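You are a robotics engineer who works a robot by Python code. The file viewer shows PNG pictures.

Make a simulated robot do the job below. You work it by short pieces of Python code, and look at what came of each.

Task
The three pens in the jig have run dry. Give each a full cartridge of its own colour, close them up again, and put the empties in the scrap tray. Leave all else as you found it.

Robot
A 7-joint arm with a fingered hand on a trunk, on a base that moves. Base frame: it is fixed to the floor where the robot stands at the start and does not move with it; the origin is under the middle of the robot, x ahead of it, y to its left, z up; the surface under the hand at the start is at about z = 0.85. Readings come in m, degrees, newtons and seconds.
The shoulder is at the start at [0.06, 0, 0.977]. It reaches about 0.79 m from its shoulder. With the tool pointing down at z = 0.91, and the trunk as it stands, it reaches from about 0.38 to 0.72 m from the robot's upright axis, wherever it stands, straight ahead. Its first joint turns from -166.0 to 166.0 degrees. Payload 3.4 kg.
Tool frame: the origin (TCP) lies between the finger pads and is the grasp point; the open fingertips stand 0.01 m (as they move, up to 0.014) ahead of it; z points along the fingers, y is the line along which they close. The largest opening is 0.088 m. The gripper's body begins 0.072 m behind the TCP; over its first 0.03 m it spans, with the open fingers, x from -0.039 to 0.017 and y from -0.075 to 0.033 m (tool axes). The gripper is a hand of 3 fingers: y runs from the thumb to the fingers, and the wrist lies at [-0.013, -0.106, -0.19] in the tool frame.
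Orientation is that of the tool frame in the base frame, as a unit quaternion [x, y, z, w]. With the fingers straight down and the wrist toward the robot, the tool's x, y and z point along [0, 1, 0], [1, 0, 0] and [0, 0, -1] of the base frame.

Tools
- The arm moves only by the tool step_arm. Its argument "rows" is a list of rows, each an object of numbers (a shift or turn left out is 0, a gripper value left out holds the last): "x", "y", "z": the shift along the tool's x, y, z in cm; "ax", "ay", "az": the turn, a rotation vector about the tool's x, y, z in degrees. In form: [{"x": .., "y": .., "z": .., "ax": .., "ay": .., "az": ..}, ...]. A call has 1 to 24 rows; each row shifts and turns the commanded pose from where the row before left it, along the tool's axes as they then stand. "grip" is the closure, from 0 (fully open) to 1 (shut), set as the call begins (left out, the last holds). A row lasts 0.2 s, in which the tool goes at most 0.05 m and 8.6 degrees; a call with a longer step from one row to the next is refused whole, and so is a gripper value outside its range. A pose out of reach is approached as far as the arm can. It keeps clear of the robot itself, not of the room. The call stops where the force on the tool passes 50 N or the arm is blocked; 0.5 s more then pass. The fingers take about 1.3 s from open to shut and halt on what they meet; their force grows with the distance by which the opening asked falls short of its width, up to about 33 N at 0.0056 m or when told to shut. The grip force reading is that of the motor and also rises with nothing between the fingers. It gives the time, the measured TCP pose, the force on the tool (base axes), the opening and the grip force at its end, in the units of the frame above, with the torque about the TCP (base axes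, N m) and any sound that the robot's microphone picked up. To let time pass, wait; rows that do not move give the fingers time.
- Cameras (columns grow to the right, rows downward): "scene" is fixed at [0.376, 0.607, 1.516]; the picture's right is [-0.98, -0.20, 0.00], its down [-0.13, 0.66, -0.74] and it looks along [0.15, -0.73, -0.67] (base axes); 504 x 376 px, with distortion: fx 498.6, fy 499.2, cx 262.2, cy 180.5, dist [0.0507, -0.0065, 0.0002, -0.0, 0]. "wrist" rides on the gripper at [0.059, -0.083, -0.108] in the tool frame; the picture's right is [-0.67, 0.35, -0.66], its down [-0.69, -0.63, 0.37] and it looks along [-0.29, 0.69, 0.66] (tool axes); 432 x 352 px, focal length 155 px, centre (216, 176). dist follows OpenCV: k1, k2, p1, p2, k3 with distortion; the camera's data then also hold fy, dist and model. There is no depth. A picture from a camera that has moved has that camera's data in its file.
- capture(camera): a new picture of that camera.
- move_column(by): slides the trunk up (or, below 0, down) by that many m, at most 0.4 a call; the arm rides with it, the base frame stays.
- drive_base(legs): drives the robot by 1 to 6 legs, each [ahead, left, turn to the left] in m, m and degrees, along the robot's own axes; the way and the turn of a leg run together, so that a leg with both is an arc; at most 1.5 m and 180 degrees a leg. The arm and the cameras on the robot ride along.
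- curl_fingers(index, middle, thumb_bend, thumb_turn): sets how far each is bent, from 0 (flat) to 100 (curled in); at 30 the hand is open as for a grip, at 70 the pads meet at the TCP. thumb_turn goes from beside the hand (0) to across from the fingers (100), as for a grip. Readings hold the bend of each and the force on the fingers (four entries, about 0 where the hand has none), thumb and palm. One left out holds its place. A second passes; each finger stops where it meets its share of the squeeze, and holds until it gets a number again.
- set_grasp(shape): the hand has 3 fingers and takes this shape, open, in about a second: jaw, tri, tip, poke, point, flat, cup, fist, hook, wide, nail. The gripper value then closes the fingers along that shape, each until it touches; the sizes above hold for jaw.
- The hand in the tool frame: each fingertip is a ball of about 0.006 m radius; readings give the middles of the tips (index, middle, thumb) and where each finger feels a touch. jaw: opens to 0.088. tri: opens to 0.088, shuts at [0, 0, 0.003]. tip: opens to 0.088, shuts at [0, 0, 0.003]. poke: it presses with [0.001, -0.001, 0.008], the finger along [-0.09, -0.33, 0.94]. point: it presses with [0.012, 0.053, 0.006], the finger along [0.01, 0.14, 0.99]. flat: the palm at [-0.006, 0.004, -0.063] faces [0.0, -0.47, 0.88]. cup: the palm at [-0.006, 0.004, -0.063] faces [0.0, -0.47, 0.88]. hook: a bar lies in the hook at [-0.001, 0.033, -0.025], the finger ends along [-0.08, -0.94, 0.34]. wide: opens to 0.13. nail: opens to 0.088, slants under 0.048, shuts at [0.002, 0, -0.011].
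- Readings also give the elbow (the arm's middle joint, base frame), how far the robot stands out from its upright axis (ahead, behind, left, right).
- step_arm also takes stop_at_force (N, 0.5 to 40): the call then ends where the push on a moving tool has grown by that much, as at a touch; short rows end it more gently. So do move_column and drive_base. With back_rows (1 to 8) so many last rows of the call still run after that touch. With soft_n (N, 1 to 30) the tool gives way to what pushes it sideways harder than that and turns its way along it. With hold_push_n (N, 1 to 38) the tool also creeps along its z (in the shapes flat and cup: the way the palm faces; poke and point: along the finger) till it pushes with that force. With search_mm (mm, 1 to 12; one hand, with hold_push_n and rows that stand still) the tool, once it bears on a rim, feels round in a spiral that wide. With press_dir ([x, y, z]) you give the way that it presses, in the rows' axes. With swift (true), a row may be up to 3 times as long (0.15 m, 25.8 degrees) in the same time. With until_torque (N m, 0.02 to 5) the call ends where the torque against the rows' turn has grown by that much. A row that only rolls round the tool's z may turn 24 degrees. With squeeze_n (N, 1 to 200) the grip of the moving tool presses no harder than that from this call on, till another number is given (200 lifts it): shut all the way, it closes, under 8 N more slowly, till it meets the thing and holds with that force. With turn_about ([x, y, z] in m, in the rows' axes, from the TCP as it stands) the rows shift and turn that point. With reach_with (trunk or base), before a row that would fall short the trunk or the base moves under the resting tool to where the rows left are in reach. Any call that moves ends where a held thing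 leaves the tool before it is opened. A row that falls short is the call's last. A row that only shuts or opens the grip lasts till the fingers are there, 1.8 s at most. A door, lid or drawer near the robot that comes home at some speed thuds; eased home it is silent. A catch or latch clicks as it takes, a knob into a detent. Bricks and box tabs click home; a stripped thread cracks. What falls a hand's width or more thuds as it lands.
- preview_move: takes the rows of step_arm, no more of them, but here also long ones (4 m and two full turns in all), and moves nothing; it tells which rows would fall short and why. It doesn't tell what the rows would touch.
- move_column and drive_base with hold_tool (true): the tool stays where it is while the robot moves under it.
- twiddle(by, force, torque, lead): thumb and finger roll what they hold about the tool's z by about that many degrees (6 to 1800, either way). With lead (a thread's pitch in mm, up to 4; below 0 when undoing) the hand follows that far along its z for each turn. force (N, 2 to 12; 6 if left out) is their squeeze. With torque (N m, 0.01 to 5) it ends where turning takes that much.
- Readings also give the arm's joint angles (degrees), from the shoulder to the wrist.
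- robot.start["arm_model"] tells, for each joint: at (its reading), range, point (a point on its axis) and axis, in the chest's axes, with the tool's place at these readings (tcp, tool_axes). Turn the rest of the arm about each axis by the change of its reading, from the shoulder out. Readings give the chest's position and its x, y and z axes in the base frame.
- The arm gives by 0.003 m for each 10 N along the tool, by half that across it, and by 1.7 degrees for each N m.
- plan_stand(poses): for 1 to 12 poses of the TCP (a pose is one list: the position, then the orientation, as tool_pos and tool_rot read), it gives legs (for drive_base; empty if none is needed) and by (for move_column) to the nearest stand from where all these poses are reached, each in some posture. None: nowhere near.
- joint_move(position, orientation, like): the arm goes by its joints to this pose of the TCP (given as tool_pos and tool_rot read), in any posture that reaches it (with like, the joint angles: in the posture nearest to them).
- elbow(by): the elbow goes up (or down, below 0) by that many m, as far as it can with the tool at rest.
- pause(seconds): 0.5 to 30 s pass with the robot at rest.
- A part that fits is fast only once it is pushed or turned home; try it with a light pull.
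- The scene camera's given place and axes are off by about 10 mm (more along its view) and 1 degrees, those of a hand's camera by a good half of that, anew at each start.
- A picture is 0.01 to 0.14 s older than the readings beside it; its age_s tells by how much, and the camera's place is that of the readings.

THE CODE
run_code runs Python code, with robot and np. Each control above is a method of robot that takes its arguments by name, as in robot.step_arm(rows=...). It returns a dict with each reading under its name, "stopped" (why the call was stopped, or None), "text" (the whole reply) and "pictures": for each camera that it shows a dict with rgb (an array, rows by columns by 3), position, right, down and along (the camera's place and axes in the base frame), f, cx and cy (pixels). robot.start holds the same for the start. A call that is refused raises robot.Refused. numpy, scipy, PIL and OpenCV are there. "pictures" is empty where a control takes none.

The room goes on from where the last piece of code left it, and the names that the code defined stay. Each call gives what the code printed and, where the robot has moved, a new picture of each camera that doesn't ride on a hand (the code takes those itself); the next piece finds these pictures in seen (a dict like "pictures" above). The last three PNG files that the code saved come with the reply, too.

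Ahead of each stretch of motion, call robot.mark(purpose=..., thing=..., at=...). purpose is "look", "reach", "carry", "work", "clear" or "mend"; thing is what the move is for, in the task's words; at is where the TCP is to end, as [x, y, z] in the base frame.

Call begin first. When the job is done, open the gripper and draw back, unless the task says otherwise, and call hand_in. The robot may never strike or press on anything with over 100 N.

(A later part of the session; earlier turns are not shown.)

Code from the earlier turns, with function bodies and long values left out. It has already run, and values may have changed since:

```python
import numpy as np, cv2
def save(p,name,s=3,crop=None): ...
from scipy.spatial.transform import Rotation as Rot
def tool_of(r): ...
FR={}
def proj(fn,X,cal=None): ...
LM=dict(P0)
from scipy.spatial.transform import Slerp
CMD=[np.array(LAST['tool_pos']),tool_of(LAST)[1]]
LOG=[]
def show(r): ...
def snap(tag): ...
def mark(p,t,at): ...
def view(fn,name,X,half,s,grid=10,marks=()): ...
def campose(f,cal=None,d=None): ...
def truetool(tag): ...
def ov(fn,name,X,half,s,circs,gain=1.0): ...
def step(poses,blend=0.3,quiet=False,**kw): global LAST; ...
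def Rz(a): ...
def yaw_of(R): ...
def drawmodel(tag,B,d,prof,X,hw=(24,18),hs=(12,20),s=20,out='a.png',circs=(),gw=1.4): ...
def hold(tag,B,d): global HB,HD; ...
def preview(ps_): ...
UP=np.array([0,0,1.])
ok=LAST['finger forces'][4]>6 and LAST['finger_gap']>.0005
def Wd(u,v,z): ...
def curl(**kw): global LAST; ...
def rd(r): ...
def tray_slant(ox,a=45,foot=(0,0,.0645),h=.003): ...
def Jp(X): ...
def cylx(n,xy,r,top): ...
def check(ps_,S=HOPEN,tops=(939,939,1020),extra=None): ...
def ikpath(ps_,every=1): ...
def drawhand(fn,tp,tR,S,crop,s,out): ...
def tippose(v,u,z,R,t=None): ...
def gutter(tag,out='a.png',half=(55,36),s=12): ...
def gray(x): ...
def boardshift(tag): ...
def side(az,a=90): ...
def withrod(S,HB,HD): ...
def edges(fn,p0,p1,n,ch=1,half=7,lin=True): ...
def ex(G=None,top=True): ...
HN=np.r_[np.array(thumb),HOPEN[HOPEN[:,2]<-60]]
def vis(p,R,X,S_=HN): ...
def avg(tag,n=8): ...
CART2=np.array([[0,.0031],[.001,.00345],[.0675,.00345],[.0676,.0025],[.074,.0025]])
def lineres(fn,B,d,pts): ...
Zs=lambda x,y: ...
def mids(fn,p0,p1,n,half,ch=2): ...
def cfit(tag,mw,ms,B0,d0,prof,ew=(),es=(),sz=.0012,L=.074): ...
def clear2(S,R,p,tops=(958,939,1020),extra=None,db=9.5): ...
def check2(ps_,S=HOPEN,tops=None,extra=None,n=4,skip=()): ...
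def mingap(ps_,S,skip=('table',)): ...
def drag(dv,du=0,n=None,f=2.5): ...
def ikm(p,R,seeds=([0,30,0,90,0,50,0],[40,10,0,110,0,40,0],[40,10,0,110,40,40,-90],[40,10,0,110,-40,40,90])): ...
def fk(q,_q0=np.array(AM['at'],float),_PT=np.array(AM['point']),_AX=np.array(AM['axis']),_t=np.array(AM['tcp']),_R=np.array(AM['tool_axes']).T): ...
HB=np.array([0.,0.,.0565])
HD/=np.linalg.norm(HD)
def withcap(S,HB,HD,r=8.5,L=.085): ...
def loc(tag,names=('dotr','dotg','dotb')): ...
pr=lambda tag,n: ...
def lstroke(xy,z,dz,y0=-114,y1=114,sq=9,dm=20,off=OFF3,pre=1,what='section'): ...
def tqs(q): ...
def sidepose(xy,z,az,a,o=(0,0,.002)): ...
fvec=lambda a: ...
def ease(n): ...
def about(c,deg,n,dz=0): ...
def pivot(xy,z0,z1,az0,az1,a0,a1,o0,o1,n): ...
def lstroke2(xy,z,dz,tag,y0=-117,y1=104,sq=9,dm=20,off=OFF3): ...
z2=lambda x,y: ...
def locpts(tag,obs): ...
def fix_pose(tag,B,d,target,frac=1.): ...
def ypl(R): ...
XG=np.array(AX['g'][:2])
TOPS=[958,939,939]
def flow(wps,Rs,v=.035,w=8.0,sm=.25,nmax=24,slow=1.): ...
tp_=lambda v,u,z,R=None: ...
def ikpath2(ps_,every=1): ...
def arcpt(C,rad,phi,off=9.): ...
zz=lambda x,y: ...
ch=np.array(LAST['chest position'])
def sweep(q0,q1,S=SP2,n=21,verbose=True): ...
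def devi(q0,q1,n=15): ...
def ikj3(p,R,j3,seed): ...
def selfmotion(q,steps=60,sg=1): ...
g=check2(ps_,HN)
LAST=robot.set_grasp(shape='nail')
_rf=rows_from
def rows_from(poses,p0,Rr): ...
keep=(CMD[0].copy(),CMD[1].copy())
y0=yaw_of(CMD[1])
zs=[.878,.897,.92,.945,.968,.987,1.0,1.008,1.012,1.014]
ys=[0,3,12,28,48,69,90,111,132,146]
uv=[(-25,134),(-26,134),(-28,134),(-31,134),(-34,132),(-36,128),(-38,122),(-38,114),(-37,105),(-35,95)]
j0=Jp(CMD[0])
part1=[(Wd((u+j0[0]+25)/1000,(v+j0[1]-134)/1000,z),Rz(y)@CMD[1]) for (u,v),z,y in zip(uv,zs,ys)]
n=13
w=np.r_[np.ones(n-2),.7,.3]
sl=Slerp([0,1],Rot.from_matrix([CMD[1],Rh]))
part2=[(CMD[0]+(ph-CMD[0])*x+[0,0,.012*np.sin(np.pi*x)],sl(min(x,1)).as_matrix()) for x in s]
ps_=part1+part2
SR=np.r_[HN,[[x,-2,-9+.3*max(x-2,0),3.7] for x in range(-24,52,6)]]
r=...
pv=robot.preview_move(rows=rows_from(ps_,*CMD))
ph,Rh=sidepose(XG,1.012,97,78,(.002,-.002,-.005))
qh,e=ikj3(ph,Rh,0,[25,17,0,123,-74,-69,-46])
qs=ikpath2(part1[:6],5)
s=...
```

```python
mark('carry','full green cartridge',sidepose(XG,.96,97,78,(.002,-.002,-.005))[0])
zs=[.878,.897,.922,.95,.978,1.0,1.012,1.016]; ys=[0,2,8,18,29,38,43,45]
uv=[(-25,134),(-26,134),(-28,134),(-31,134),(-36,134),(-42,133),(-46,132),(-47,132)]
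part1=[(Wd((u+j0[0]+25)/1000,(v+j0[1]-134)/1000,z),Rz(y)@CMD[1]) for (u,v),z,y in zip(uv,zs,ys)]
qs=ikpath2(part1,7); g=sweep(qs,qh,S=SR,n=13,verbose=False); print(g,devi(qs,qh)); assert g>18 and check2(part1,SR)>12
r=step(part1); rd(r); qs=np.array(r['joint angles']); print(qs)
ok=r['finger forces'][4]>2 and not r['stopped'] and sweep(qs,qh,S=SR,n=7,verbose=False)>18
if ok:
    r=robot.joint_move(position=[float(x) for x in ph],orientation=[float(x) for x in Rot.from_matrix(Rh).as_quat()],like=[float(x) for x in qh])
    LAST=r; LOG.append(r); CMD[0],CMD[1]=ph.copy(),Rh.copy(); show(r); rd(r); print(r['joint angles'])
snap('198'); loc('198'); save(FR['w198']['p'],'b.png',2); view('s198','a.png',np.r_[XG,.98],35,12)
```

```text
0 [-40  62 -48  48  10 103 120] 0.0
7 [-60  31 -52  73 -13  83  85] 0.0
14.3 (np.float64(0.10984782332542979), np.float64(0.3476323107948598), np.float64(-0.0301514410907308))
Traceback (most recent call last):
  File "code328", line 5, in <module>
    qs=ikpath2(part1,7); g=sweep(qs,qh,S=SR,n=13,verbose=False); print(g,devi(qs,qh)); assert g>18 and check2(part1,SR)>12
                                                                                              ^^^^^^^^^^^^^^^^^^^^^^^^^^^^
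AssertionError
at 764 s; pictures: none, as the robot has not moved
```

```python
def mk(yend,uend,vend,zend):
    zs=np.array([0.055,.185,.36,.55,.74,.89,.97,1.0,1.0]); ys=np.array([0,.02,.09,.22,.40,.60,.79,.94,1.]); ws=np.array([0,0,.02,.07,.2,.45,.72,.92,1.])
    return [(Wd((j0[0]+(uend-j0[0])*w)/1000,(j0[1]+(vend-j0[1])*w)/1000,CMD[0][2]+(zend-CMD[0][2])*z),Rz((yend-y0)*y)@CMD[1]) for z,y,w in zip(zs,ys,ws)]
import io,contextlib
for yend in(-40,-20,0):
    for uend,vend in((-40,110),(-20,80),(-50,70)):
        for zend in(1.02,1.04):
            p1_=mk(yend,uend,vend,zend)
            with contextlib.redirect_stdout(io.StringIO()): qs=ikpath2(p1_); g1=check2(p1_[1:],SR)
            gs=[]
            for s in np.linspace(0,.8,9):
                p,R,_=fk(qs*(1-s)+qh*s); c=clear2(SR,R,Jp(p+ch),TOPS); gs.append(min((x[0],k) for k,x in c.items()))
            print(yend,uend,vend,zend,np.round(qs).astype(int),g1,min(gs),np.round(devi(qs,qh),3))
```

```text
-40 -40 110 1.02 [-62  18 -51  86 -21  66  70] 25.2 (38.9, 'board') [ 0.082  0.266 -0.013]
-40 -40 110 1.04 [-62  18 -51  83 -20  70  68] 26.1 (39.0, 'board') [ 0.087  0.279 -0.003]
-40 -20 80 1.02 [-57  19 -51  85 -18  64  64] 25.2 (34.8, 'board') [ 0.093  0.257 -0.011]
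-40 -20 80 1.04 [-56  19 -51  81 -18  67  63] 26.1 (36.1, 'board') [ 0.1    0.273 -0.002]
-40 -50 70 1.02 [-65  10 -54  94 -27  64  71] 25.2 (33.3, 'pen1') [ 0.068  0.22  -0.008]
-40 -50 70 1.04 [-64   9 -53  90 -27  67  69] 26.1 (39.7, 'pen1') [ 0.074  0.235 -0.002]
-20 -40 110 1.02 [-62   9 -49  94 -23  55  53] 25.1 (39.0, 'pen1') [ 0.067  0.231 -0.   ]
-20 -40 110 1.04 [-61   8 -48  91 -22  58  52] 26.0 (45.1, 'pen1') [0.073 0.245 0.   ]
-20 -20 80 1.02 [-55  10 -49  93 -18  52  46] 25.1 (44.3, 'pen1') [0.079 0.225 0.   ]
-20 -20 80 1.04 [-55  10 -48  89 -18  55  45] 26.0 (50.7, 'board') [0.086 0.241 0.   ]
-20 -50 70 1.02 [-63   0 -51 101 -29  53  54] 25.1 (36.5, 'pen1') [0.056 0.194 0.   ]
-20 -50 70 1.04 [-63   0 -51  97 -29  57  52] 26.0 (42.8, 'pen1') [0.065 0.21  0.   ]
0 -40 110 1.02 [-58   3 -47  99 -14  45  28] 25.0 (47.5, 'pen1') [0.068 0.233 0.   ]
0 -40 110 1.04 [-58   3 -47  95 -14  49  27] 25.9 (53.5, 'pen1') [0.077 0.247 0.   ]
0 -20 80 1.02 [-50   6 -46  96  -7  44  18] 25.0 (48.5, 'pen0') [0.085 0.238 0.   ]
0 -20 80 1.04 [-50   6 -46  93  -6  47  17] 25.9 (57.0, 'board') [0.093 0.252 0.   ]
0 -50 70 1.02 [-62  -5 -53 104 -20  45  28] 25.0 (47.6, 'pen1') [0.064 0.207 0.   ]
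0 -50 70 1.04 [-62  -5 -53 101 -20  48  26] 25.9 (53.6, 'pen1') [0.074 0.222 0.   ]
at 764 s; pictures: none, as the robot has not moved
```

```python
part1=mk(-35,-40,105,1.028)
print([round(np.linalg.norm([q['ax'],q['ay'],q['az']]),1) for q in rows_from(part1,*CMD)])
r=step(part1); rd(r); qs=np.array(r['joint angles']); print(qs)
g=sweep(qs,qh,S=SR,n=7,verbose=False); print(g)
ok=r['finger forces'][4]>2 and not r['stopped'] and g>18
if ok:
    r=robot.joint_move(position=[float(x) for x in ph],orientation=[float(x) for x in Rot.from_matrix(Rh).as_quat()],like=[float(x) for x in qh])
    LAST=r; LOG.append(r); CMD[0],CMD[1]=ph.copy(),Rh.copy(); show(r); rd(r); print(r['joint angles'])
snap('198'); loc('198'); save(FR['w198']['p'],'b.png',2); view('s198','a.png',np.r_[XG,.98],35,12)
```

```text
[np.float64(0.0), np.float64(1.4), np.float64(5.0), np.float64(9.3), np.float64(12.9), np.float64(14.3), np.float64(13.6), np.float64(10.7), np.float64(4.3)]
Traceback (most recent call last):
  File "code330", line 3, in <module>
    r=step(part1); rd(r); qs=np.array(r['joint angles']); print(qs)
  File "code26", line 4, in step
    r=robot.step_arm(rows=rows,**kw); LAST=r; LOG.append(r); m=np.array(r['tool_pos'])
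Refused: row 4 steps farther than a row can; nothing moved
at 764 s; pictures: scene
```

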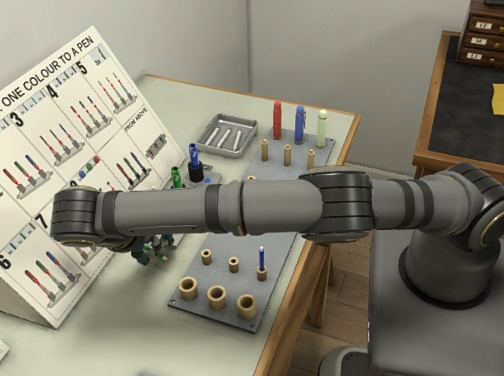

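```python
p1_=mk(-35,-40,105,1.028)
part1=flow([p1_[i][0] for i in(1,3,5,8)],[p1_[i][1] for i in(1,3,5,8)],v=.028)
assert check2(part1[1:],SR)>15
r=step(part1); rd(r); qs=np.array(r['joint angles']); print(qs)
g=sweep(qs,qh,S=SR,n=7,verbose=False); print(g)
ok=r['finger forces'][4]>2 and not r['stopped'] and g>18
if ok:
    r=robot.joint_move(position=[float(x) for x in ph],orientation=[float(x) for x in Rot.from_matrix(Rh).as_quat()],like=[float(x) for x in qh])
    LAST=r; LOG.append(r); CMD[0],CMD[1]=ph.copy(),Rh.copy(); show(r); rd(r); print(r['joint angles'])
snap('198'); loc('198'); save(FR['w198']['p'],'b.png',2); view('s198','a.png',np.r_[XG,.98],35,12)
```

```text
rows 13 max turn 7.5 shift 2.6
[(24.7, 'pen0', [10, 26, -67], 0), (35.2, 'tab', [48, -2, 5], 0), (37.8, 'jig', [48, -2, 5], 0), (38.1, 'table', [48, -2, 5], 0)]
t 766.6 pos [0.6238 0.0975 1.0266] cmd [0.6242 0.0967 1.0276] rot [ -0.2   0.  -34.9] F [0.0, 0.0, -0.5] M [0.03, 0.01, 0.02] gap 0.0023 gf 4.8 ff [3.6, 0.0, 0.0, 0.1, 3.8, 0.0] stopped None {}
t 766.6 bend [75.0, 100.0, 50.0, 100.0] ff [3.6, 0.0, 0.0, 0.1, 3.8, 0.0] F [0.0, 0.0, -0.5] tips [[3.2, 4.5, -10.3], [-7.5, -2.7, -48.3], [2.1, -9.3, -12.5]] touch [[2.2, 0.8, -9.7], None, [2.4, -4.7, -9.4]] None 
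[-62.4  14.7 -50.8  87.6 -22.2  64.4  65.3]
22.3
Traceback (most recent call last):
  File "code331", line 8, in <module>
    r=robot.joint_move(position=[float(x) for x in ph],orientation=[float(x) for x in Rot.from_matrix(Rh).as_quat()],like=[float(x) for x in qh])
Refused: it found no way there; nothing moved
at 767 s; pictures: scene
```

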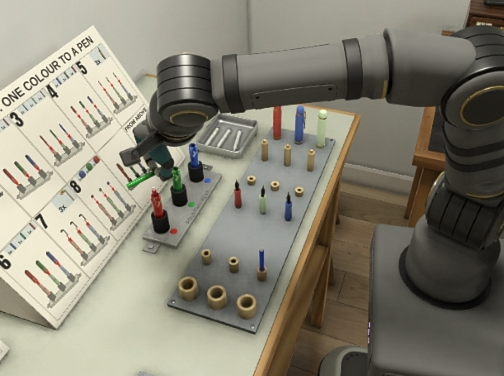

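```python
def jmove(p,R,q):
    global LAST
    r=robot.joint_move(position=[float(x) for x in p],orientation=[float(x) for x in Rot.from_matrix(R).as_quat()],like=[float(x) for x in q])
    LAST=r; LOG.append(r); CMD[0],CMD[1]=np.array(p).copy(),R.copy(); show(r); print(r['joint angles']); return r
qs=np.array(LAST['joint angles']); done=False
for z,az,a in[(1.03,97,76),(1.05,97,73),(1.05,90,65),(1.07,90,60)]:
    ph,Rh=sidepose(XG,z,az,a,(.002,-.002,-.005)); qh,e=ikj3(ph,Rh,0,[25,17,0,123,-74,-69,-46]); g=sweep(qs,qh,S=SR,n=9,verbose=False); print(z,az,a,np.round(qh),round(e,2),g,np.round(devi(qs,qh),3))
    if g<22: continue
    try: r=jmove(ph,Rh,qh); done=True; break
    except robot.Refused as ex: print(ex)
if done:
    rd(r); snap('198'); loc('198'); save(FR['w198']['p'],'b.png',2); view('s198','a.png',np.r_[XG,.99],40,10)
```

```text
1.03 97 76 [ 25.   3.   0. 120. -83. -60. -24.] 0.0 40.3 [ 0.08   0.258 -0.005]
it found no way there; nothing moved
1.05 97 73 [ 25.   1.  -0. 117. -89. -58. -15.] 0.0 58.0 [ 0.083  0.268 -0.   ]
it found no way there; nothing moved
1.05 90 65 [ 22.  -2.   0. 116. -96. -48.   0.] 0.0 61.5 [0.078 0.261 0.   ]
it found no way there; nothing moved
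1.07 90 60 [  21.   -2.    0.  110. -106.  -50.   15.] 0.0 72.9 [0.089 0.286 0.   ]
it found no way there; nothing moved
at 767 s; pictures: scene
```

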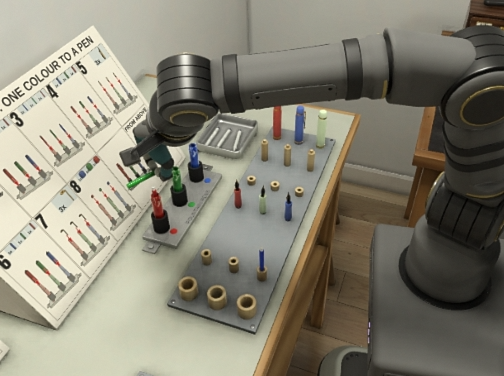

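```python
ph,Rh=sidepose(XG,1.012,97,78,(.002,-.002,-.005))
def jarc(q0,q1,p1,R1,w=7.6):
    ss=np.linspace(0,1,200); F=[fk(q0*(1-s)+q1*s) for s in ss]; P=np.array([f[0]+ch for f in F]); RR=Rot.from_matrix([f[1] for f in F])
    P+= (CMD[0]-P[0])*(1-ss[:,None])+(p1-P[-1])*ss[:,None]
    d=np.r_[0,np.cumsum(np.maximum(np.linalg.norm(np.diff(P,axis=0),axis=1)/.035,np.degrees((RR[:-1].inv()*RR[1:]).magnitude())/w))]
    n=int(np.ceil(d[-1]+1.8)); wt=np.ones(n); wt[0]=.5; wt[-1]=.25; wt[-2]=.6; idx=np.clip(np.searchsorted(d,np.cumsum(wt)/wt.sum()*d[-1]),0,199)
    return [(P[i],RR[i].as_matrix()) for i in idx[:-1]]+[(p1,R1)]
for j3 in (0,-20):
    qh,e=ikj3(ph,Rh,j3,[25,17,0,123,-74,-69,-46])
    arc=jarc(qs,qh,ph,Rh); print(j3,len(arc),max(np.linalg.norm([q['ax'],q['ay'],q['az']]) for q in rows_from(arc,*CMD))); check2(arc,SR); ikpath2(arc,2)
    preview(arc)
```

```text
0 21 8.061965063381166
[(21.4, 'pen1', [48, -2, 5], 18), (44.3, 'board', [48, -2, 5], 11), (51.7, 'pen0', [48, -2, 5], 4), (54.5, 'redsec', [62, -95, -122], 15)]
0 [-61  15 -51  89 -23  60  62] 0.0
2 [-56  15 -51  93 -27  46  50] 0.0
4 [-50  15 -50  96 -30  32  37] 0.0
6 [-44  14 -48 100 -32  18  24] 0.0
8 [-33  12 -39 103 -33   6   9] 0.0
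10 [-11  10 -19 107 -48  -4   7] 0.1
12 [ -7   9 -19 110 -59 -17   3] 0.0
14 [ -4   9 -21 114 -65 -31  -6] 0.0
16 [ -2   8 -23 117 -70 -44 -16] 0.0
18 [  0   7 -24 121 -75 -58 -26] 0.0
20 [  1   7 -25 122 -77 -64 -31] 0.0
every row is in reach
fingertips at the last pose, as now bent (base frame): [[0.641, -0.007, 1.011], [0.606, -0.012, 1.029], [0.639, -0.02, 1.013]]
-20 21 8.022806382376064
[(22.0, 'pen1', [48, -2, 5], 18), (46.6, 'board', [48, -2, 5], 11), (56.2, 'redsec', [62, -95, -122], 15), (57.1, 'pen0', [48, -2, 5], 4)]
0 [-61  15 -51  89 -23  60  62] 0.0
2 [-57  15 -51  93 -28  46  50] 0.0
4 [-52  14 -51  96 -32  32  39] 0.0
6 [-46  14 -49 100 -35  19  27] 0.0
8 [-38  12 -44 103 -37   7  15] 0.0
10 [-23  10 -32 107 -50  -5  10] 0.0
12 [-20  10 -33 110 -58 -18   4] 0.0
14 [-18   9 -35 113 -64 -31  -5] 0.0
16 [-15   9 -36 117 -69 -45 -16] 0.0
18 [-13   8 -38 121 -74 -59 -26] 0.0
20 [-11   8 -39 122 -76 -65 -31] 0.0
every row is in reach
fingertips at the last pose, as now bent (base frame): [[0.641, -0.006, 1.011], [0.606, -0.012, 1.029], [0.639, -0.02, 1.013]]
at 767 s; pictures: scene
```

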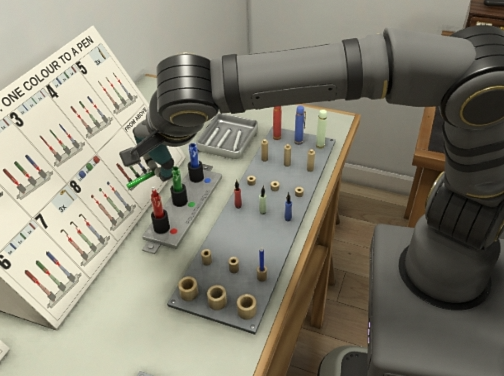

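```python
qh,e=ikj3(ph,Rh,-12,[25,17,0,123,-74,-69,-46]); arc=jarc(qs,qh,ph,Rh)
r=step(arc); rd(r); print(r['joint angles'], 'reach' in r['text'])
snap('198'); loc('198'); save(FR['w198']['p'],'b.png',2); view('s198','a.png',np.r_[XG,.98],35,12)
```

```text
t 771.4 pos [ 0.6524 -0.012   1.0127] cmd [ 0.6522 -0.012   1.0129] rot [-67.1 -54.8  80. ] F [-0.1, -0.1, 0.0] M [0.02, 0.02, -0.03] gap 0.0018 gf 4.8 ff [3.8, 0.0, 0.0, 0.0, 4.6, 0.1] stopped None {}
t 771.4 bend [75.0, 100.0, 50.0, 100.0] ff [3.8, 0.0, 0.0, 0.0, 4.6, 0.1] F [-0.1, -0.1, 0.0] tips [[4.2, 5.0, -11.1], [-7.5, -2.7, -48.3], [2.1, -9.3, -12.5]] touch [[3.0, 1.3, -8.2], None, [2.1, -5.2, -7.0]] None 
[10.5, 6.0, -15.4, 122.4, -78.1, -62.4, -30.9] False
['dotr', 'dotg'] 198 d [ 2.5 -0.2  0.6 -0.5 -0.2  0.7] cost 7.2 [ 0.6549 -0.0122  1.0133]
a.png s198 (136, 115, 206, 185) 12
at 771 s; pictures: scene, b.png, a.png
```

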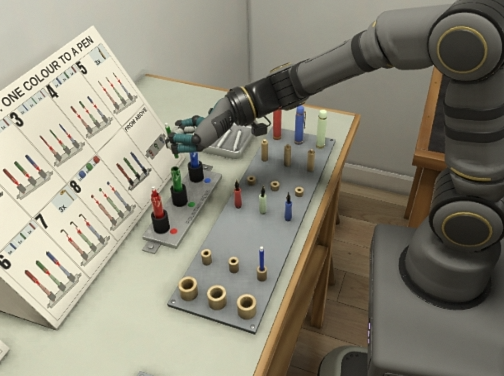

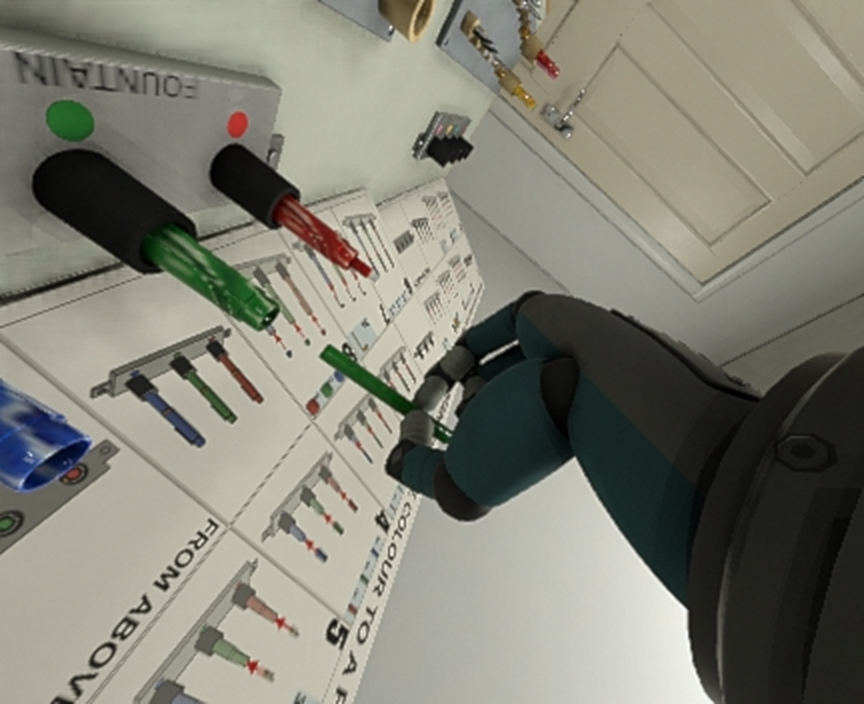

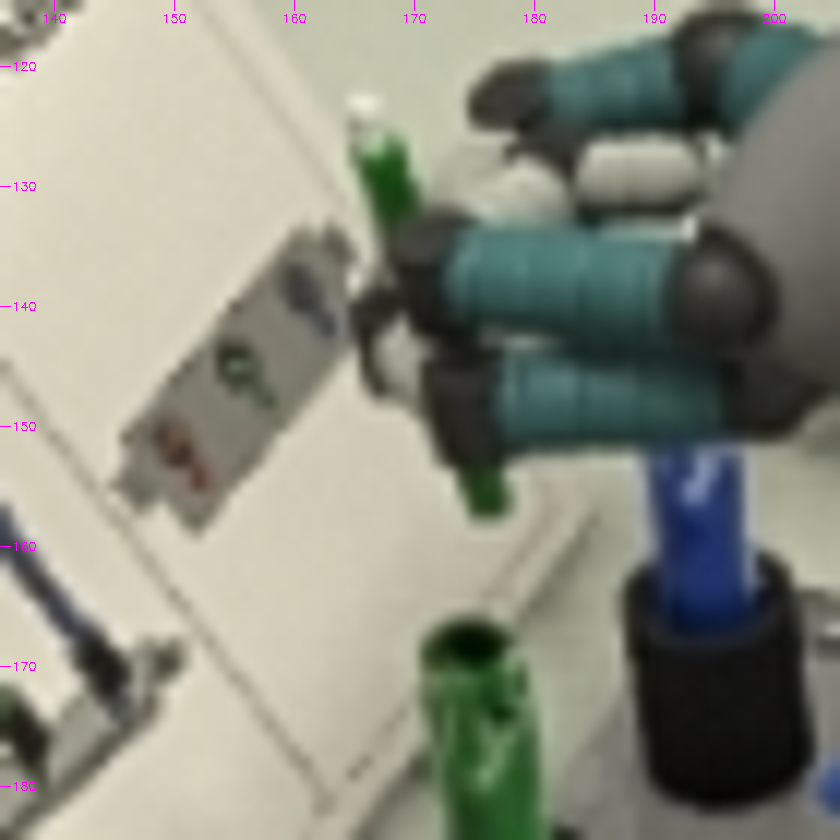

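```python
avg('198',5)
ov('w198','a.png',np.r_[XG,.965],(62,48),10,[(np.r_[XG,.939],.0051),(np.r_[XG,.939],.0065)],1.3)
mw=mids('w198',(166,178.5),(200,200),6,8,ch=0)
ms=np.r_[mids('s198',(167.3,128),(168.4,132),2,5,ch=0),mids('s198',(175.6,155),(175.9,156),1,5,ch=0)]
print(mw,ms)
```

```text
a.png w198 (98, 128, 222, 224) 10
w198 widths [8.4 8.1 8.4 8.2 8.2 7.8]
s198 widths [4.3 4.1]
s198 widths [3.8]
[[166.1924 178.1957]
 [172.9496 182.5633]
 [179.4931 187.269 ]
 [186.0793 191.9071]
 [192.7083 196.4776]
 [199.1662 201.3185]] [[167.3    128.    ]
 [168.6411 131.9337]
 [175.7676 154.9497]]
at 771 s; pictures: a.png
```

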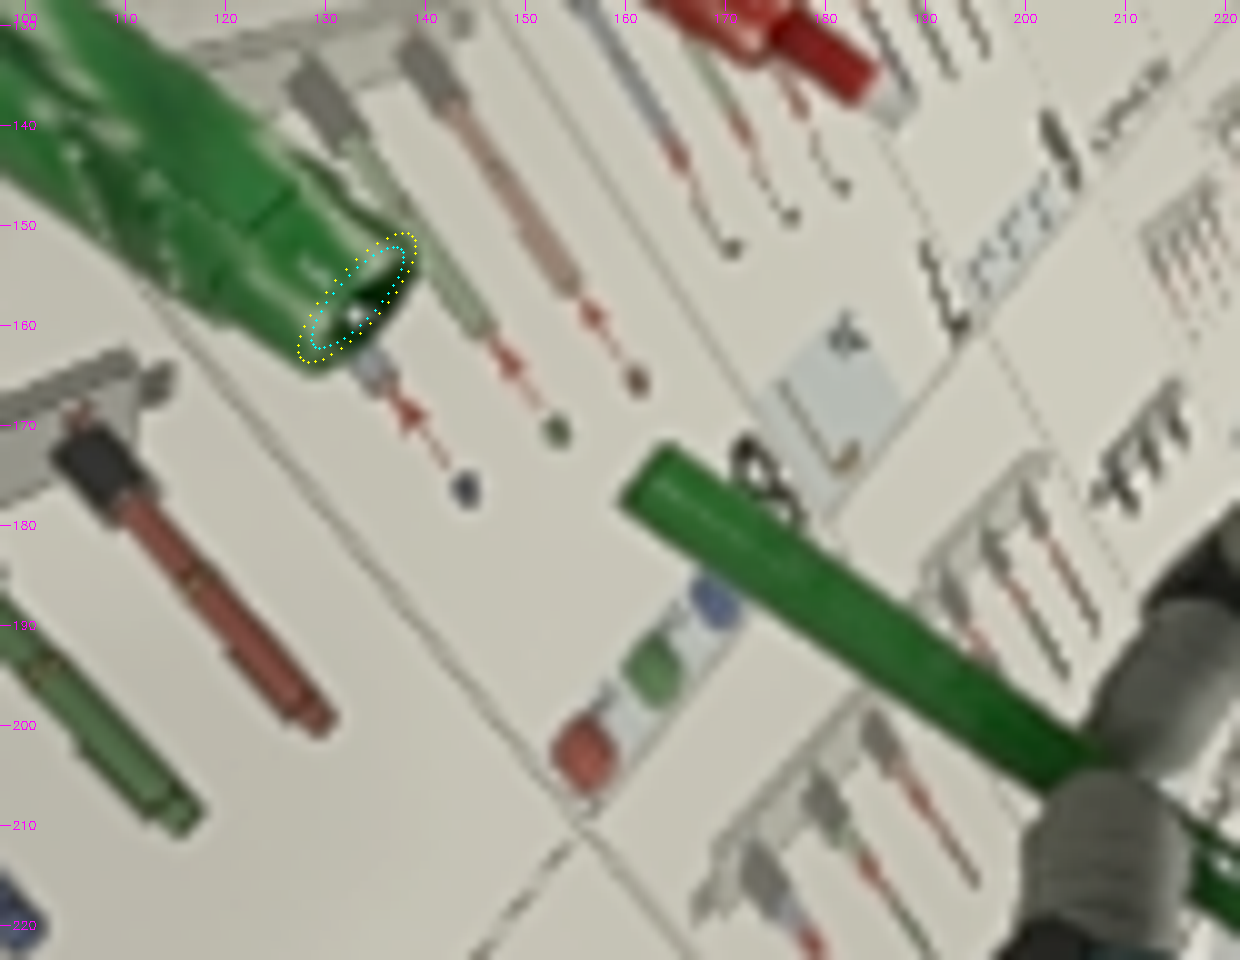

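```python
def dotuv(fn,n,rad=16):
    im=FR[fn]['p']['rgb'].astype(float); u,v=proj(fn,LM[n])[0]; k='rgb'.index(n[3]); x0,y0_=int(max(u-rad,0)),int(max(v-rad,0)); w=im[y0_:int(v+rad),x0:int(u+rad)]
    s=(w[...,k]-np.delete(w,k,2).mean(2)); s=np.clip((s-.25*s.max())/(.5*s.max()),0,1); yy,xx=np.mgrid[:s.shape[0],:s.shape[1]]; return (x0+(s*xx).sum()/s.sum(),y0_+(s*yy).sum()/s.sum())
print(dotuv('w198','dotg'),dotuv('w198','dotr',9))
locpts('198',[('dotg',dotuv('w198','dotg')),('dotr',dotuv('w198','dotr',9)),(np.r_[XG,.939],(133.8,158.0)),(np.r_[XG,.939],(133.8,158.0))])
tp,tR=truetool('198')
B,d=cfit('198',mw,ms,tp+tR@np.array([.051,-.002,-.008]),-tR[:,0],CART2,ew=[(161.7,174.7)],es=[(176.2,157.7),(165.8,122.4)],sz=.004)
hold('198',B,d); print(Jp(B))
drawmodel('198',B,d,CART2,B+.01*d,hw=(45,35),hs=(14,30),s=11,circs=[(np.r_[XG,.939],.0051)])
```

```text
(np.float64(34.53182535507628), np.float64(59.663346522425265)) (np.float64(118.35390791121003), np.float64(61.82041294886827))
198 d [ 2.  -0.2  0.2  2.1  1.3  0.6] res [ 0.6 -0.  -0.1 -0.3 -0.2  0.2 -0.2  0.2]
B [ 0.6402 -0.0155  0.9642] lean [5.5 3.6] res [ 0.5 -0.7 -0.2 -0.1 -0.2  0.9 -0.2  0.3 -0.2 -0.1 -1.6 -0.8] sd [0.35 0.27 1.01 0.38 0.43]
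in tool: foot [50.5 -4.1 -3.6] axis [-0.99   0.072 -0.117]
[ -6.1711  -2.7421 964.1929]
c1.png w198 (126, 146, 216, 216) 11
c2.png s198 (161, 122, 189, 182) 11
at 771 s; pictures: a.png
```

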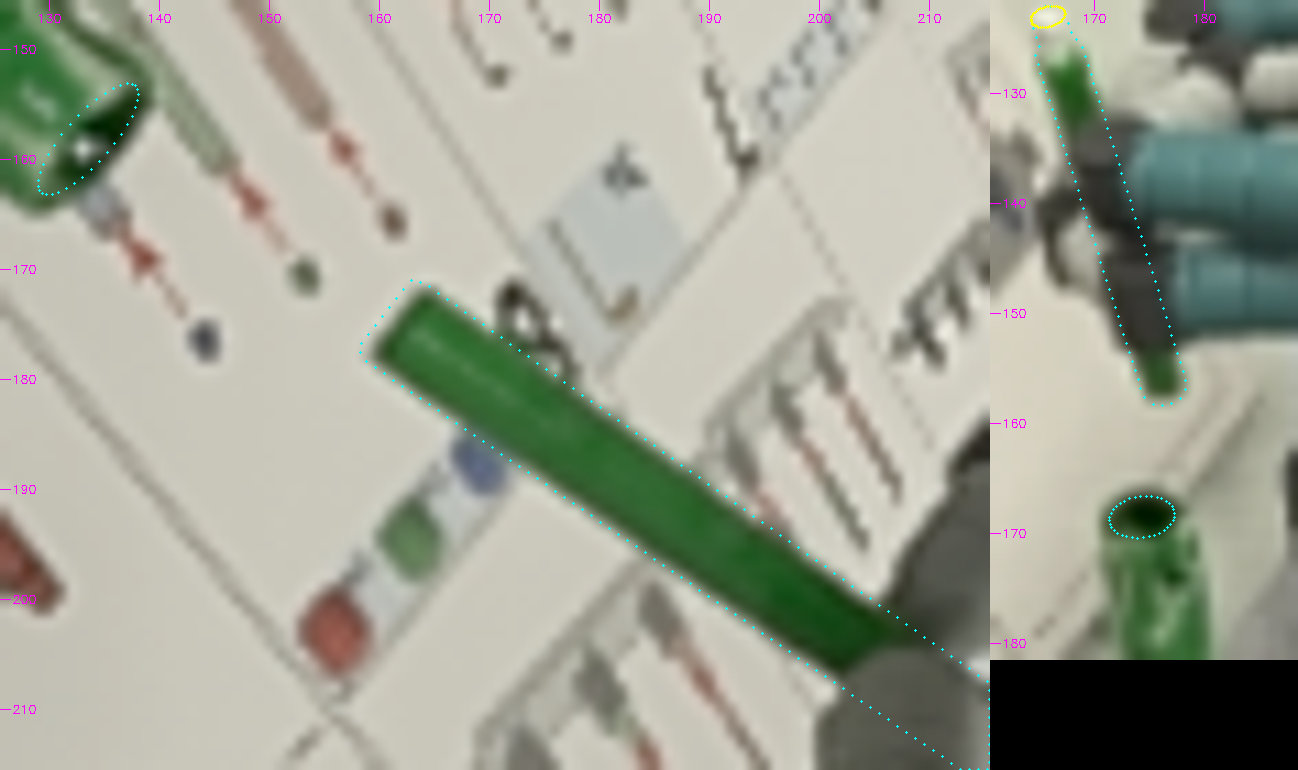

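```python
p,R=fix_pose('198',B,d,np.r_[XG,.9435])
check2([(p,R),(p-[0,0,.036],R)],HN,skip=('pen1',))
sl=Slerp([0,1],Rot.from_matrix([CMD[1],R]))
ps_=[(CMD[0]+(p-CMD[0])*np.array([min(1,s*1.4),min(1,s*1.4),s]),sl(min(1,s*1.4)).as_matrix()) for s in(.2,.55,.85,1.)]
r=step(ps_); rd(r)
snap('199'); avg('199',4)
locpts('199',[('dotg',dotuv('w199','dotg')),('dotr',dotuv('w199','dotr',9))])
tp,tR=truetool('199'); B=tp+tR@HB; d=tR@HD; print(Jp(B))
drawmodel('199',B,d,CART2,B+.01*d,hw=(35,28),hs=(14,26),s=14,circs=[(np.r_[XG,.939],.0051)])
```

```text
[(12.1, 'sr1', [62, -95, -122], 1), (18.9, 'redsec', [9, -30, -100], 1), (24.7, 'plate', [62, -95, -122], 1), (30.0, 'sr2', [62, -95, -122], 1)]
t 772.8 pos [ 0.6534 -0.0125  0.9923] cmd [ 0.6538 -0.0131  0.9931] rot [-69.1 -60.4  75.4] F [-0.1, -0.3, -0.5] M [-0.01, 0.01, -0.01] gap 0.0018 gf 4.8 ff [4.0, 0.0, 0.1, 0.1, 4.2, 0.0] stopped None {}
t 772.8 bend [75.0, 100.0, 50.0, 100.0] ff [4.0, 0.0, 0.1, 0.1, 4.2, 0.0] F [-0.1, -0.3, -0.5] tips [[4.2, 5.0, -11.1], [-7.5, -2.7, -48.3], [2.1, -9.3, -12.5]] touch [[2.0, 0.6, -7.4], None, [1.5, -5.0, -7.0]] None 
199 d [ 0.6  0.5  0.2 -1.3 -0.3  0.7] res [ 0.1  0.1 -0.1 -0.2]
[ -2.2707   0.6543 942.576 ]
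c1.png w199 (137, 150, 207, 206) 14
c2.png s199 (160, 137, 188, 189) 14
at 773 s; pictures: scene, a.png
```

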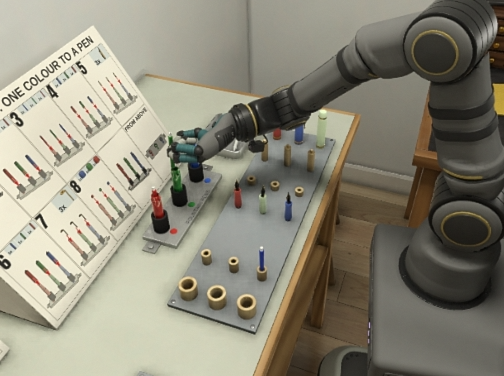

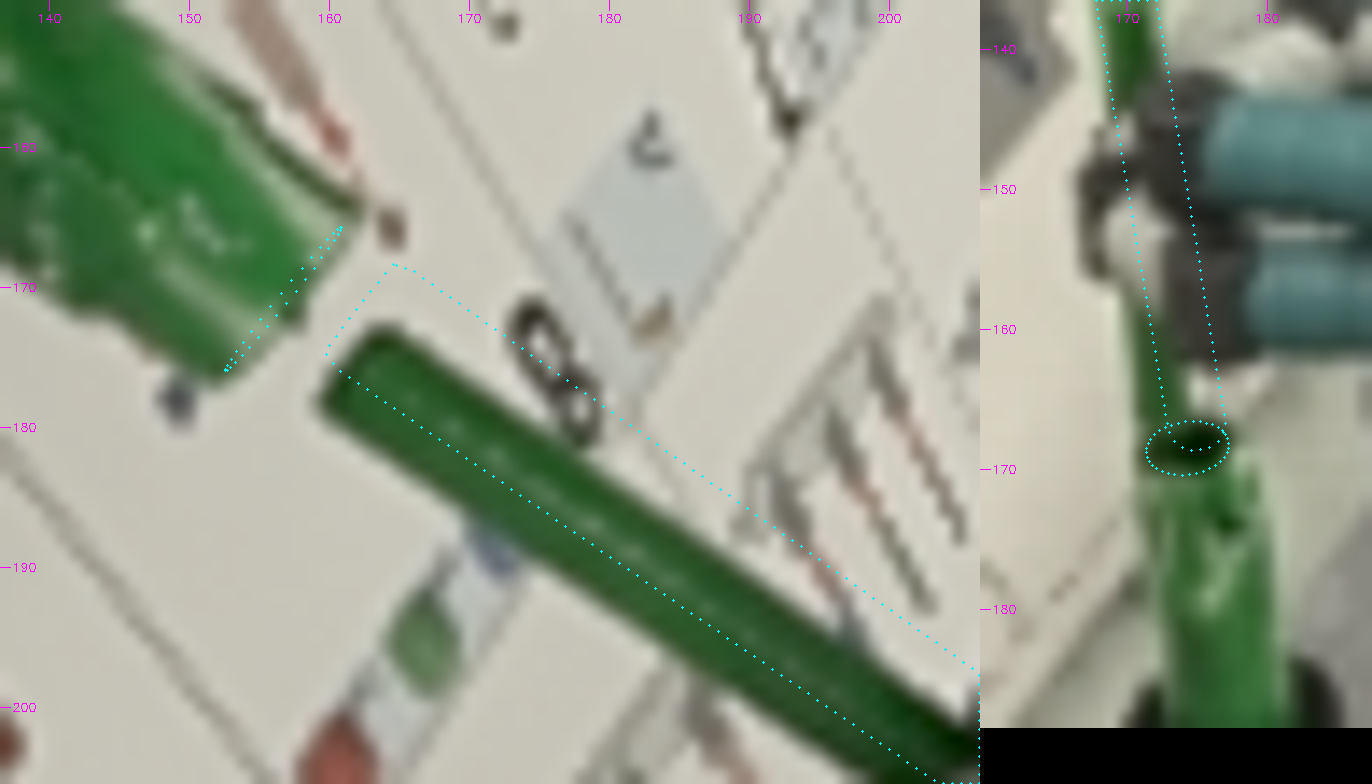

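```python
mw=mids('w199',(166,178.5),(200,200),6,8,ch=0)
ms=np.r_[mids('s199',(169.3,139),(169.8,142),2,4.5,ch=0),mids('s199',(172.0,163.5),(172.3,165),1,4,ch=0)]; print(ms)
mouth=((152.2+162.6)/2,(176.8+164.6)/2)
locpts('199',[('dotg',dotuv('w199','dotg')),('dotr',dotuv('w199','dotr',9)),(np.r_[XG,.939],mouth),(np.r_[XG,.939],mouth)])
B,d=cfit('199',mw,ms,B,d,CART2,ew=[(161.4,175.4)],es=[],sz=.004)
print(Jp(B))
drawmodel('199',B,d,CART2,B+.01*d,hw=(35,28),hs=(14,26),s=14,circs=[(np.r_[XG,.939],.0051)])
```

```text
w199 widths [8.3 7.9 8.1 7.9 7.8 7.8]
s199 widths [3.7 3.9]
s199 widths [3.5]
[[170.2321 138.8446]
 [170.5324 141.8779]
 [172.1569 163.4686]]
199 d [ 1.   0.3 -0.1  0.9  1.1  0.8] res [ 0.2  0.  -0.1 -0.3 -0.1  0.1 -0.1  0.1]
B [ 0.6496 -0.0135  0.9426] lean [-3.6 -1.2] res [-0.5  1.4 -0.1 -0.2 -0.4  0.3 -0.1  0.2 -0.1 -0.7] sd [0.43 0.31 3.97 0.39 0.47]
[  2.804    0.6653 942.6264]
c1.png w199 (135, 153, 205, 209) 14
c2.png s199 (158, 136, 186, 188) 14
at 773 s; pictures: a.png
```

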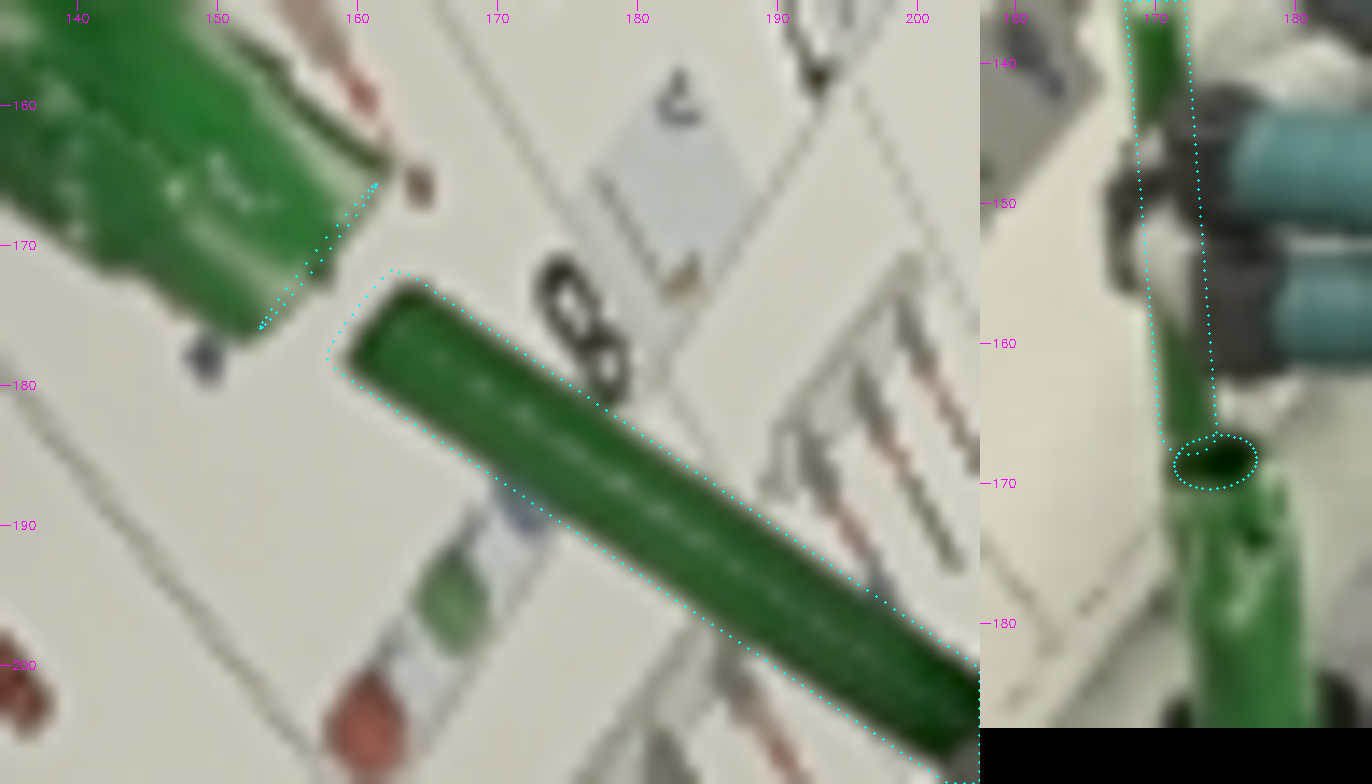

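```python
for t in('196','197','198','199'):
    f=FR['w'+t]; C,Rc=campose(f); tp,tR=truetool(t); print(t,np.round(tR.T@(C-tp)*1000,1),np.round(Rot.from_matrix(tR.T@Rc).as_rotvec(degrees=True),1),f['p'].get('age_s'))
print(mw); hold('199',B,d)
pic=robot.capture(camera='wrist'); print({k:v for k,v in pic.items() if k in('tool_pos','tool_rot','clock','fingertips')}, pic['pictures']['wrist']['position'],FR['w199']['p']['position'])
print(LAST['tool_pos'],LAST['tool_rot'])
```

```text
196 [  54.   -76.  -110.9] [-41.8  47.2 130.7] 0.052
197 [  54.5  -76.2 -110. ] [-41.7  47.4 130.6] 0.026
198 [  55.4  -76.  -113.2] [-41.8  47.1 130.5] 0.035
199 [  55.   -77.8 -111.1] [-41.9  47.3 130.7] 0.055
[[165.9145 178.6352]
 [172.3083 183.5776]
 [179.1511 187.81  ]
 [185.8228 192.3128]
 [192.4945 196.8157]
 [199.0593 201.4875]]
in tool: foot [49.6 -4.6  1. ] axis [-0.983  0.039 -0.178]
{} [ 0.5357 -0.0896  0.9417] [ 0.5357 -0.0896  0.9417]
[0.6534, -0.0125, 0.9923] [0.035, 0.746, 0.01, 0.665]
at 773 s; pictures: none, as the robot has not moved
```

```python
p,R=fix_pose('199',B,d,np.r_[XG,.9418],.9)
print(np.round((p-CMD[0])*1000,1))
sl=Slerp([0,1],Rot.from_matrix([CMD[1],R]))
r=step([(CMD[0]+(p-CMD[0])*s,sl(s).as_matrix()) for s in(.6,1.)],blend=0); rd(r)
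snap('200'); avg('200',4)
def greenfit(tag,B,d,mouth=None,draw=True):
    obs=[('dotg',dotuv('w'+tag,'dotg')),('dotr',dotuv('w'+tag,'dotr',9))]+([(np.r_[XG,.939],mouth)]*2 if mouth is not None else [])
    locpts(tag,obs)
    a,b=proj('w'+tag,np.array([B+.005*d,B+.040*d])); mw=mids('w'+tag,a,b,6,8,ch=0)
    s_=proj('s'+tag,np.array([B+x*d for x in(.063,.058,.010,.007)])); ms=np.r_[mids('s'+tag,s_[0],s_[1],2,4.5,ch=0),mids('s'+tag,s_[2],s_[3],1,4,ch=0)]
    B,d=cfit(tag,mw,ms,B,d,CART2,sz=.001); print(Jp(B))
    if draw: drawmodel(tag,B,d,CART2,B+.01*d,hw=(35,28),hs=(14,30),s=14,circs=[(np.r_[XG,.939],.0051)])
    return B,d
B,d=greenfit('200',np.r_[XG,.9425],UP.copy())
```

```text
[-0.1  0.7 -1.2]
t 773.7 pos [ 0.6532 -0.0141  0.9922] cmd [ 0.6537 -0.0124  0.9919] rot [-66.8 -57.6  77.5] F [-0.3, 0.8, -0.3] M [0.05, 0.0, -0.05] gap 0.0018 gf 5.0 ff [3.9, 0.1, 0.0, 0.1, 4.1, 0.0] stopped None {}
t 773.7 bend [75.0, 100.0, 50.0, 100.0] ff [3.9, 0.1, 0.0, 0.1, 4.1, 0.0] F [-0.3, 0.8, -0.3] tips [[4.2, 5.0, -11.1], [-7.5, -2.7, -48.3], [2.1, -9.3, -12.5]] touch [[1.7, 1.2, -7.1], None, [1.9, -5.1, -6.9]] None 
200 d [ 0.4 -0.3 -0.5 -2.  -0.4  0.6] res [ 0.   0.1 -0.1 -0.1]
w200 widths [ 8.2  8.1 11.4  8.2  8.   8.6]
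s200 widths [4.4 3.7]
s200 widths [4.2]
B [ 0.6462 -0.0135  0.9425] lean [-0.1  0. ] res [-0.6 -0.2  4.  -0.3  1.4 -1.5 -0.   0.  -0. ] sd [0.37 0.3  1.   0.42 0.57]
[ -0.5421   0.1832 942.5   ]
c1.png w200 (135, 154, 205, 210) 14
c2.png s200 (159, 132, 187, 192) 14
at 774 s; pictures: scene, a.png
```

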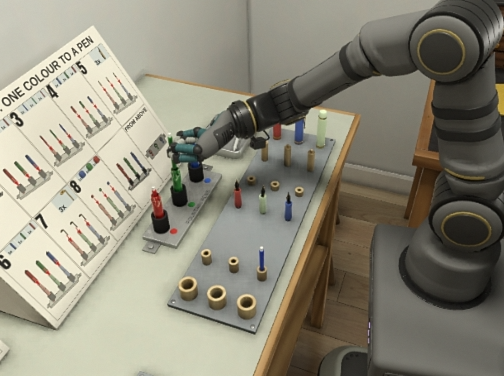

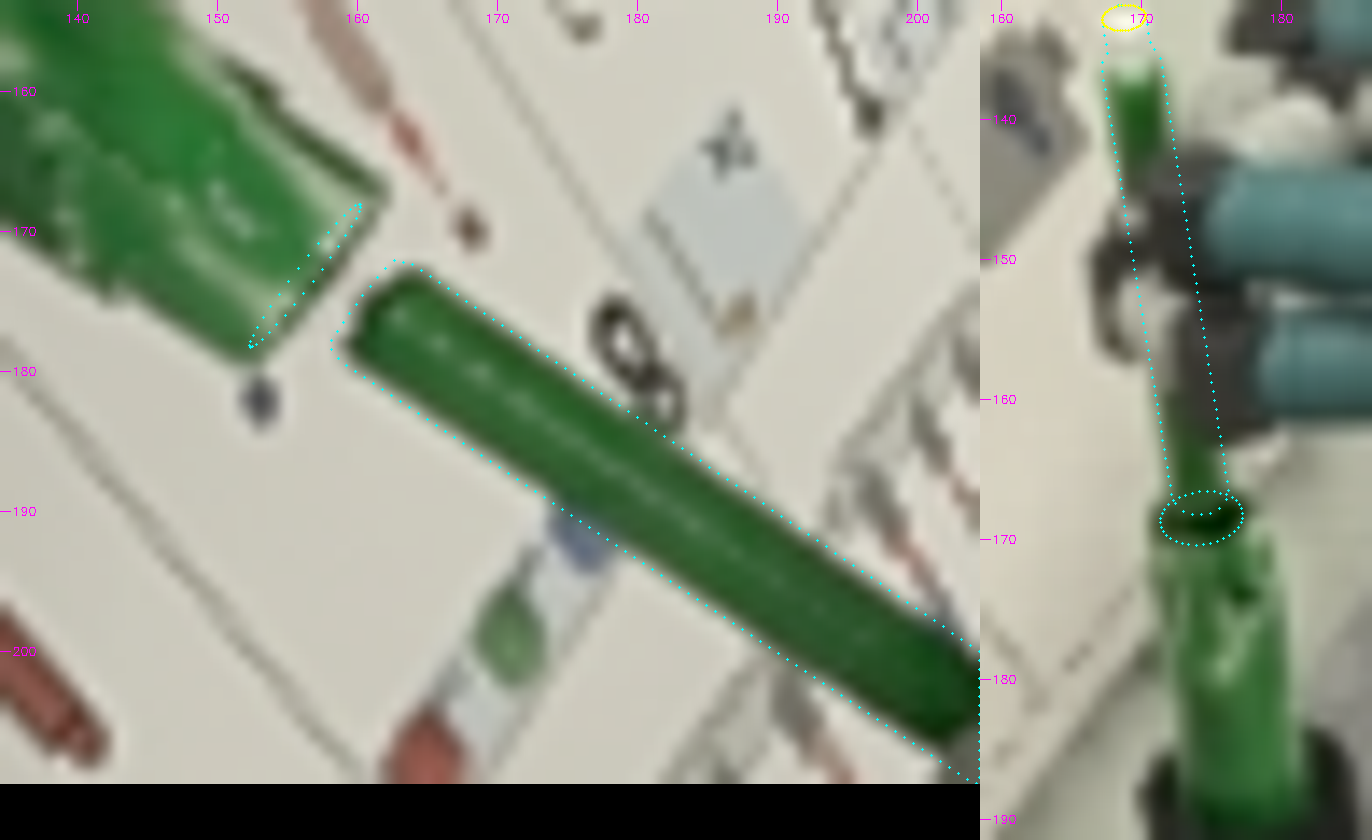

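```python
r=step([(CMD[0]-[0,0,z],CMD[1]) for z in(.004,.009)],stop_at_force=2.5,blend=0); rd(r)
snap('201'); avg('201',3); locpts('201',[('dotg',dotuv('w201','dotg')),('dotr',dotuv('w201','dotr',9))])
drawmodel('201',B-[0,0,.009],d,CART2,B+.005*d,hw=(35,28),hs=(14,30),s=14,circs=[(np.r_[XG,.939],.0051)])
```

```text
t 774.7 pos [ 0.6522 -0.0129  0.9828] cmd [ 0.6537 -0.0124  0.9829] rot [-67.  -57.7  77.4] F [-0.1, 0.3, -0.5] M [0.01, -0.03, -0.02] gap 0.0018 gf 4.8 ff [4.0, 0.0, 0.0, 0.0, 4.1, 0.0] stopped None {}
t 774.7 bend [75.0, 100.0, 50.0, 100.0] ff [4.0, 0.0, 0.0, 0.0, 4.1, 0.0] F [-0.1, 0.3, -0.5] tips [[4.2, 5.0, -11.1], [-7.5, -2.7, -48.3], [2.1, -9.3, -12.5]] touch [[2.5, 0.8, -6.8], None, [1.5, -4.9, -6.6]] None 
201 d [ 1.   0.4  0.7 -1.  -0.4  0.7] res [ 0.1  0.1 -0.1 -0.2]
c1.png w201 (139, 156, 209, 212) 14
c2.png s201 (159, 134, 187, 194) 14
at 775 s; pictures: scene, a.png
```

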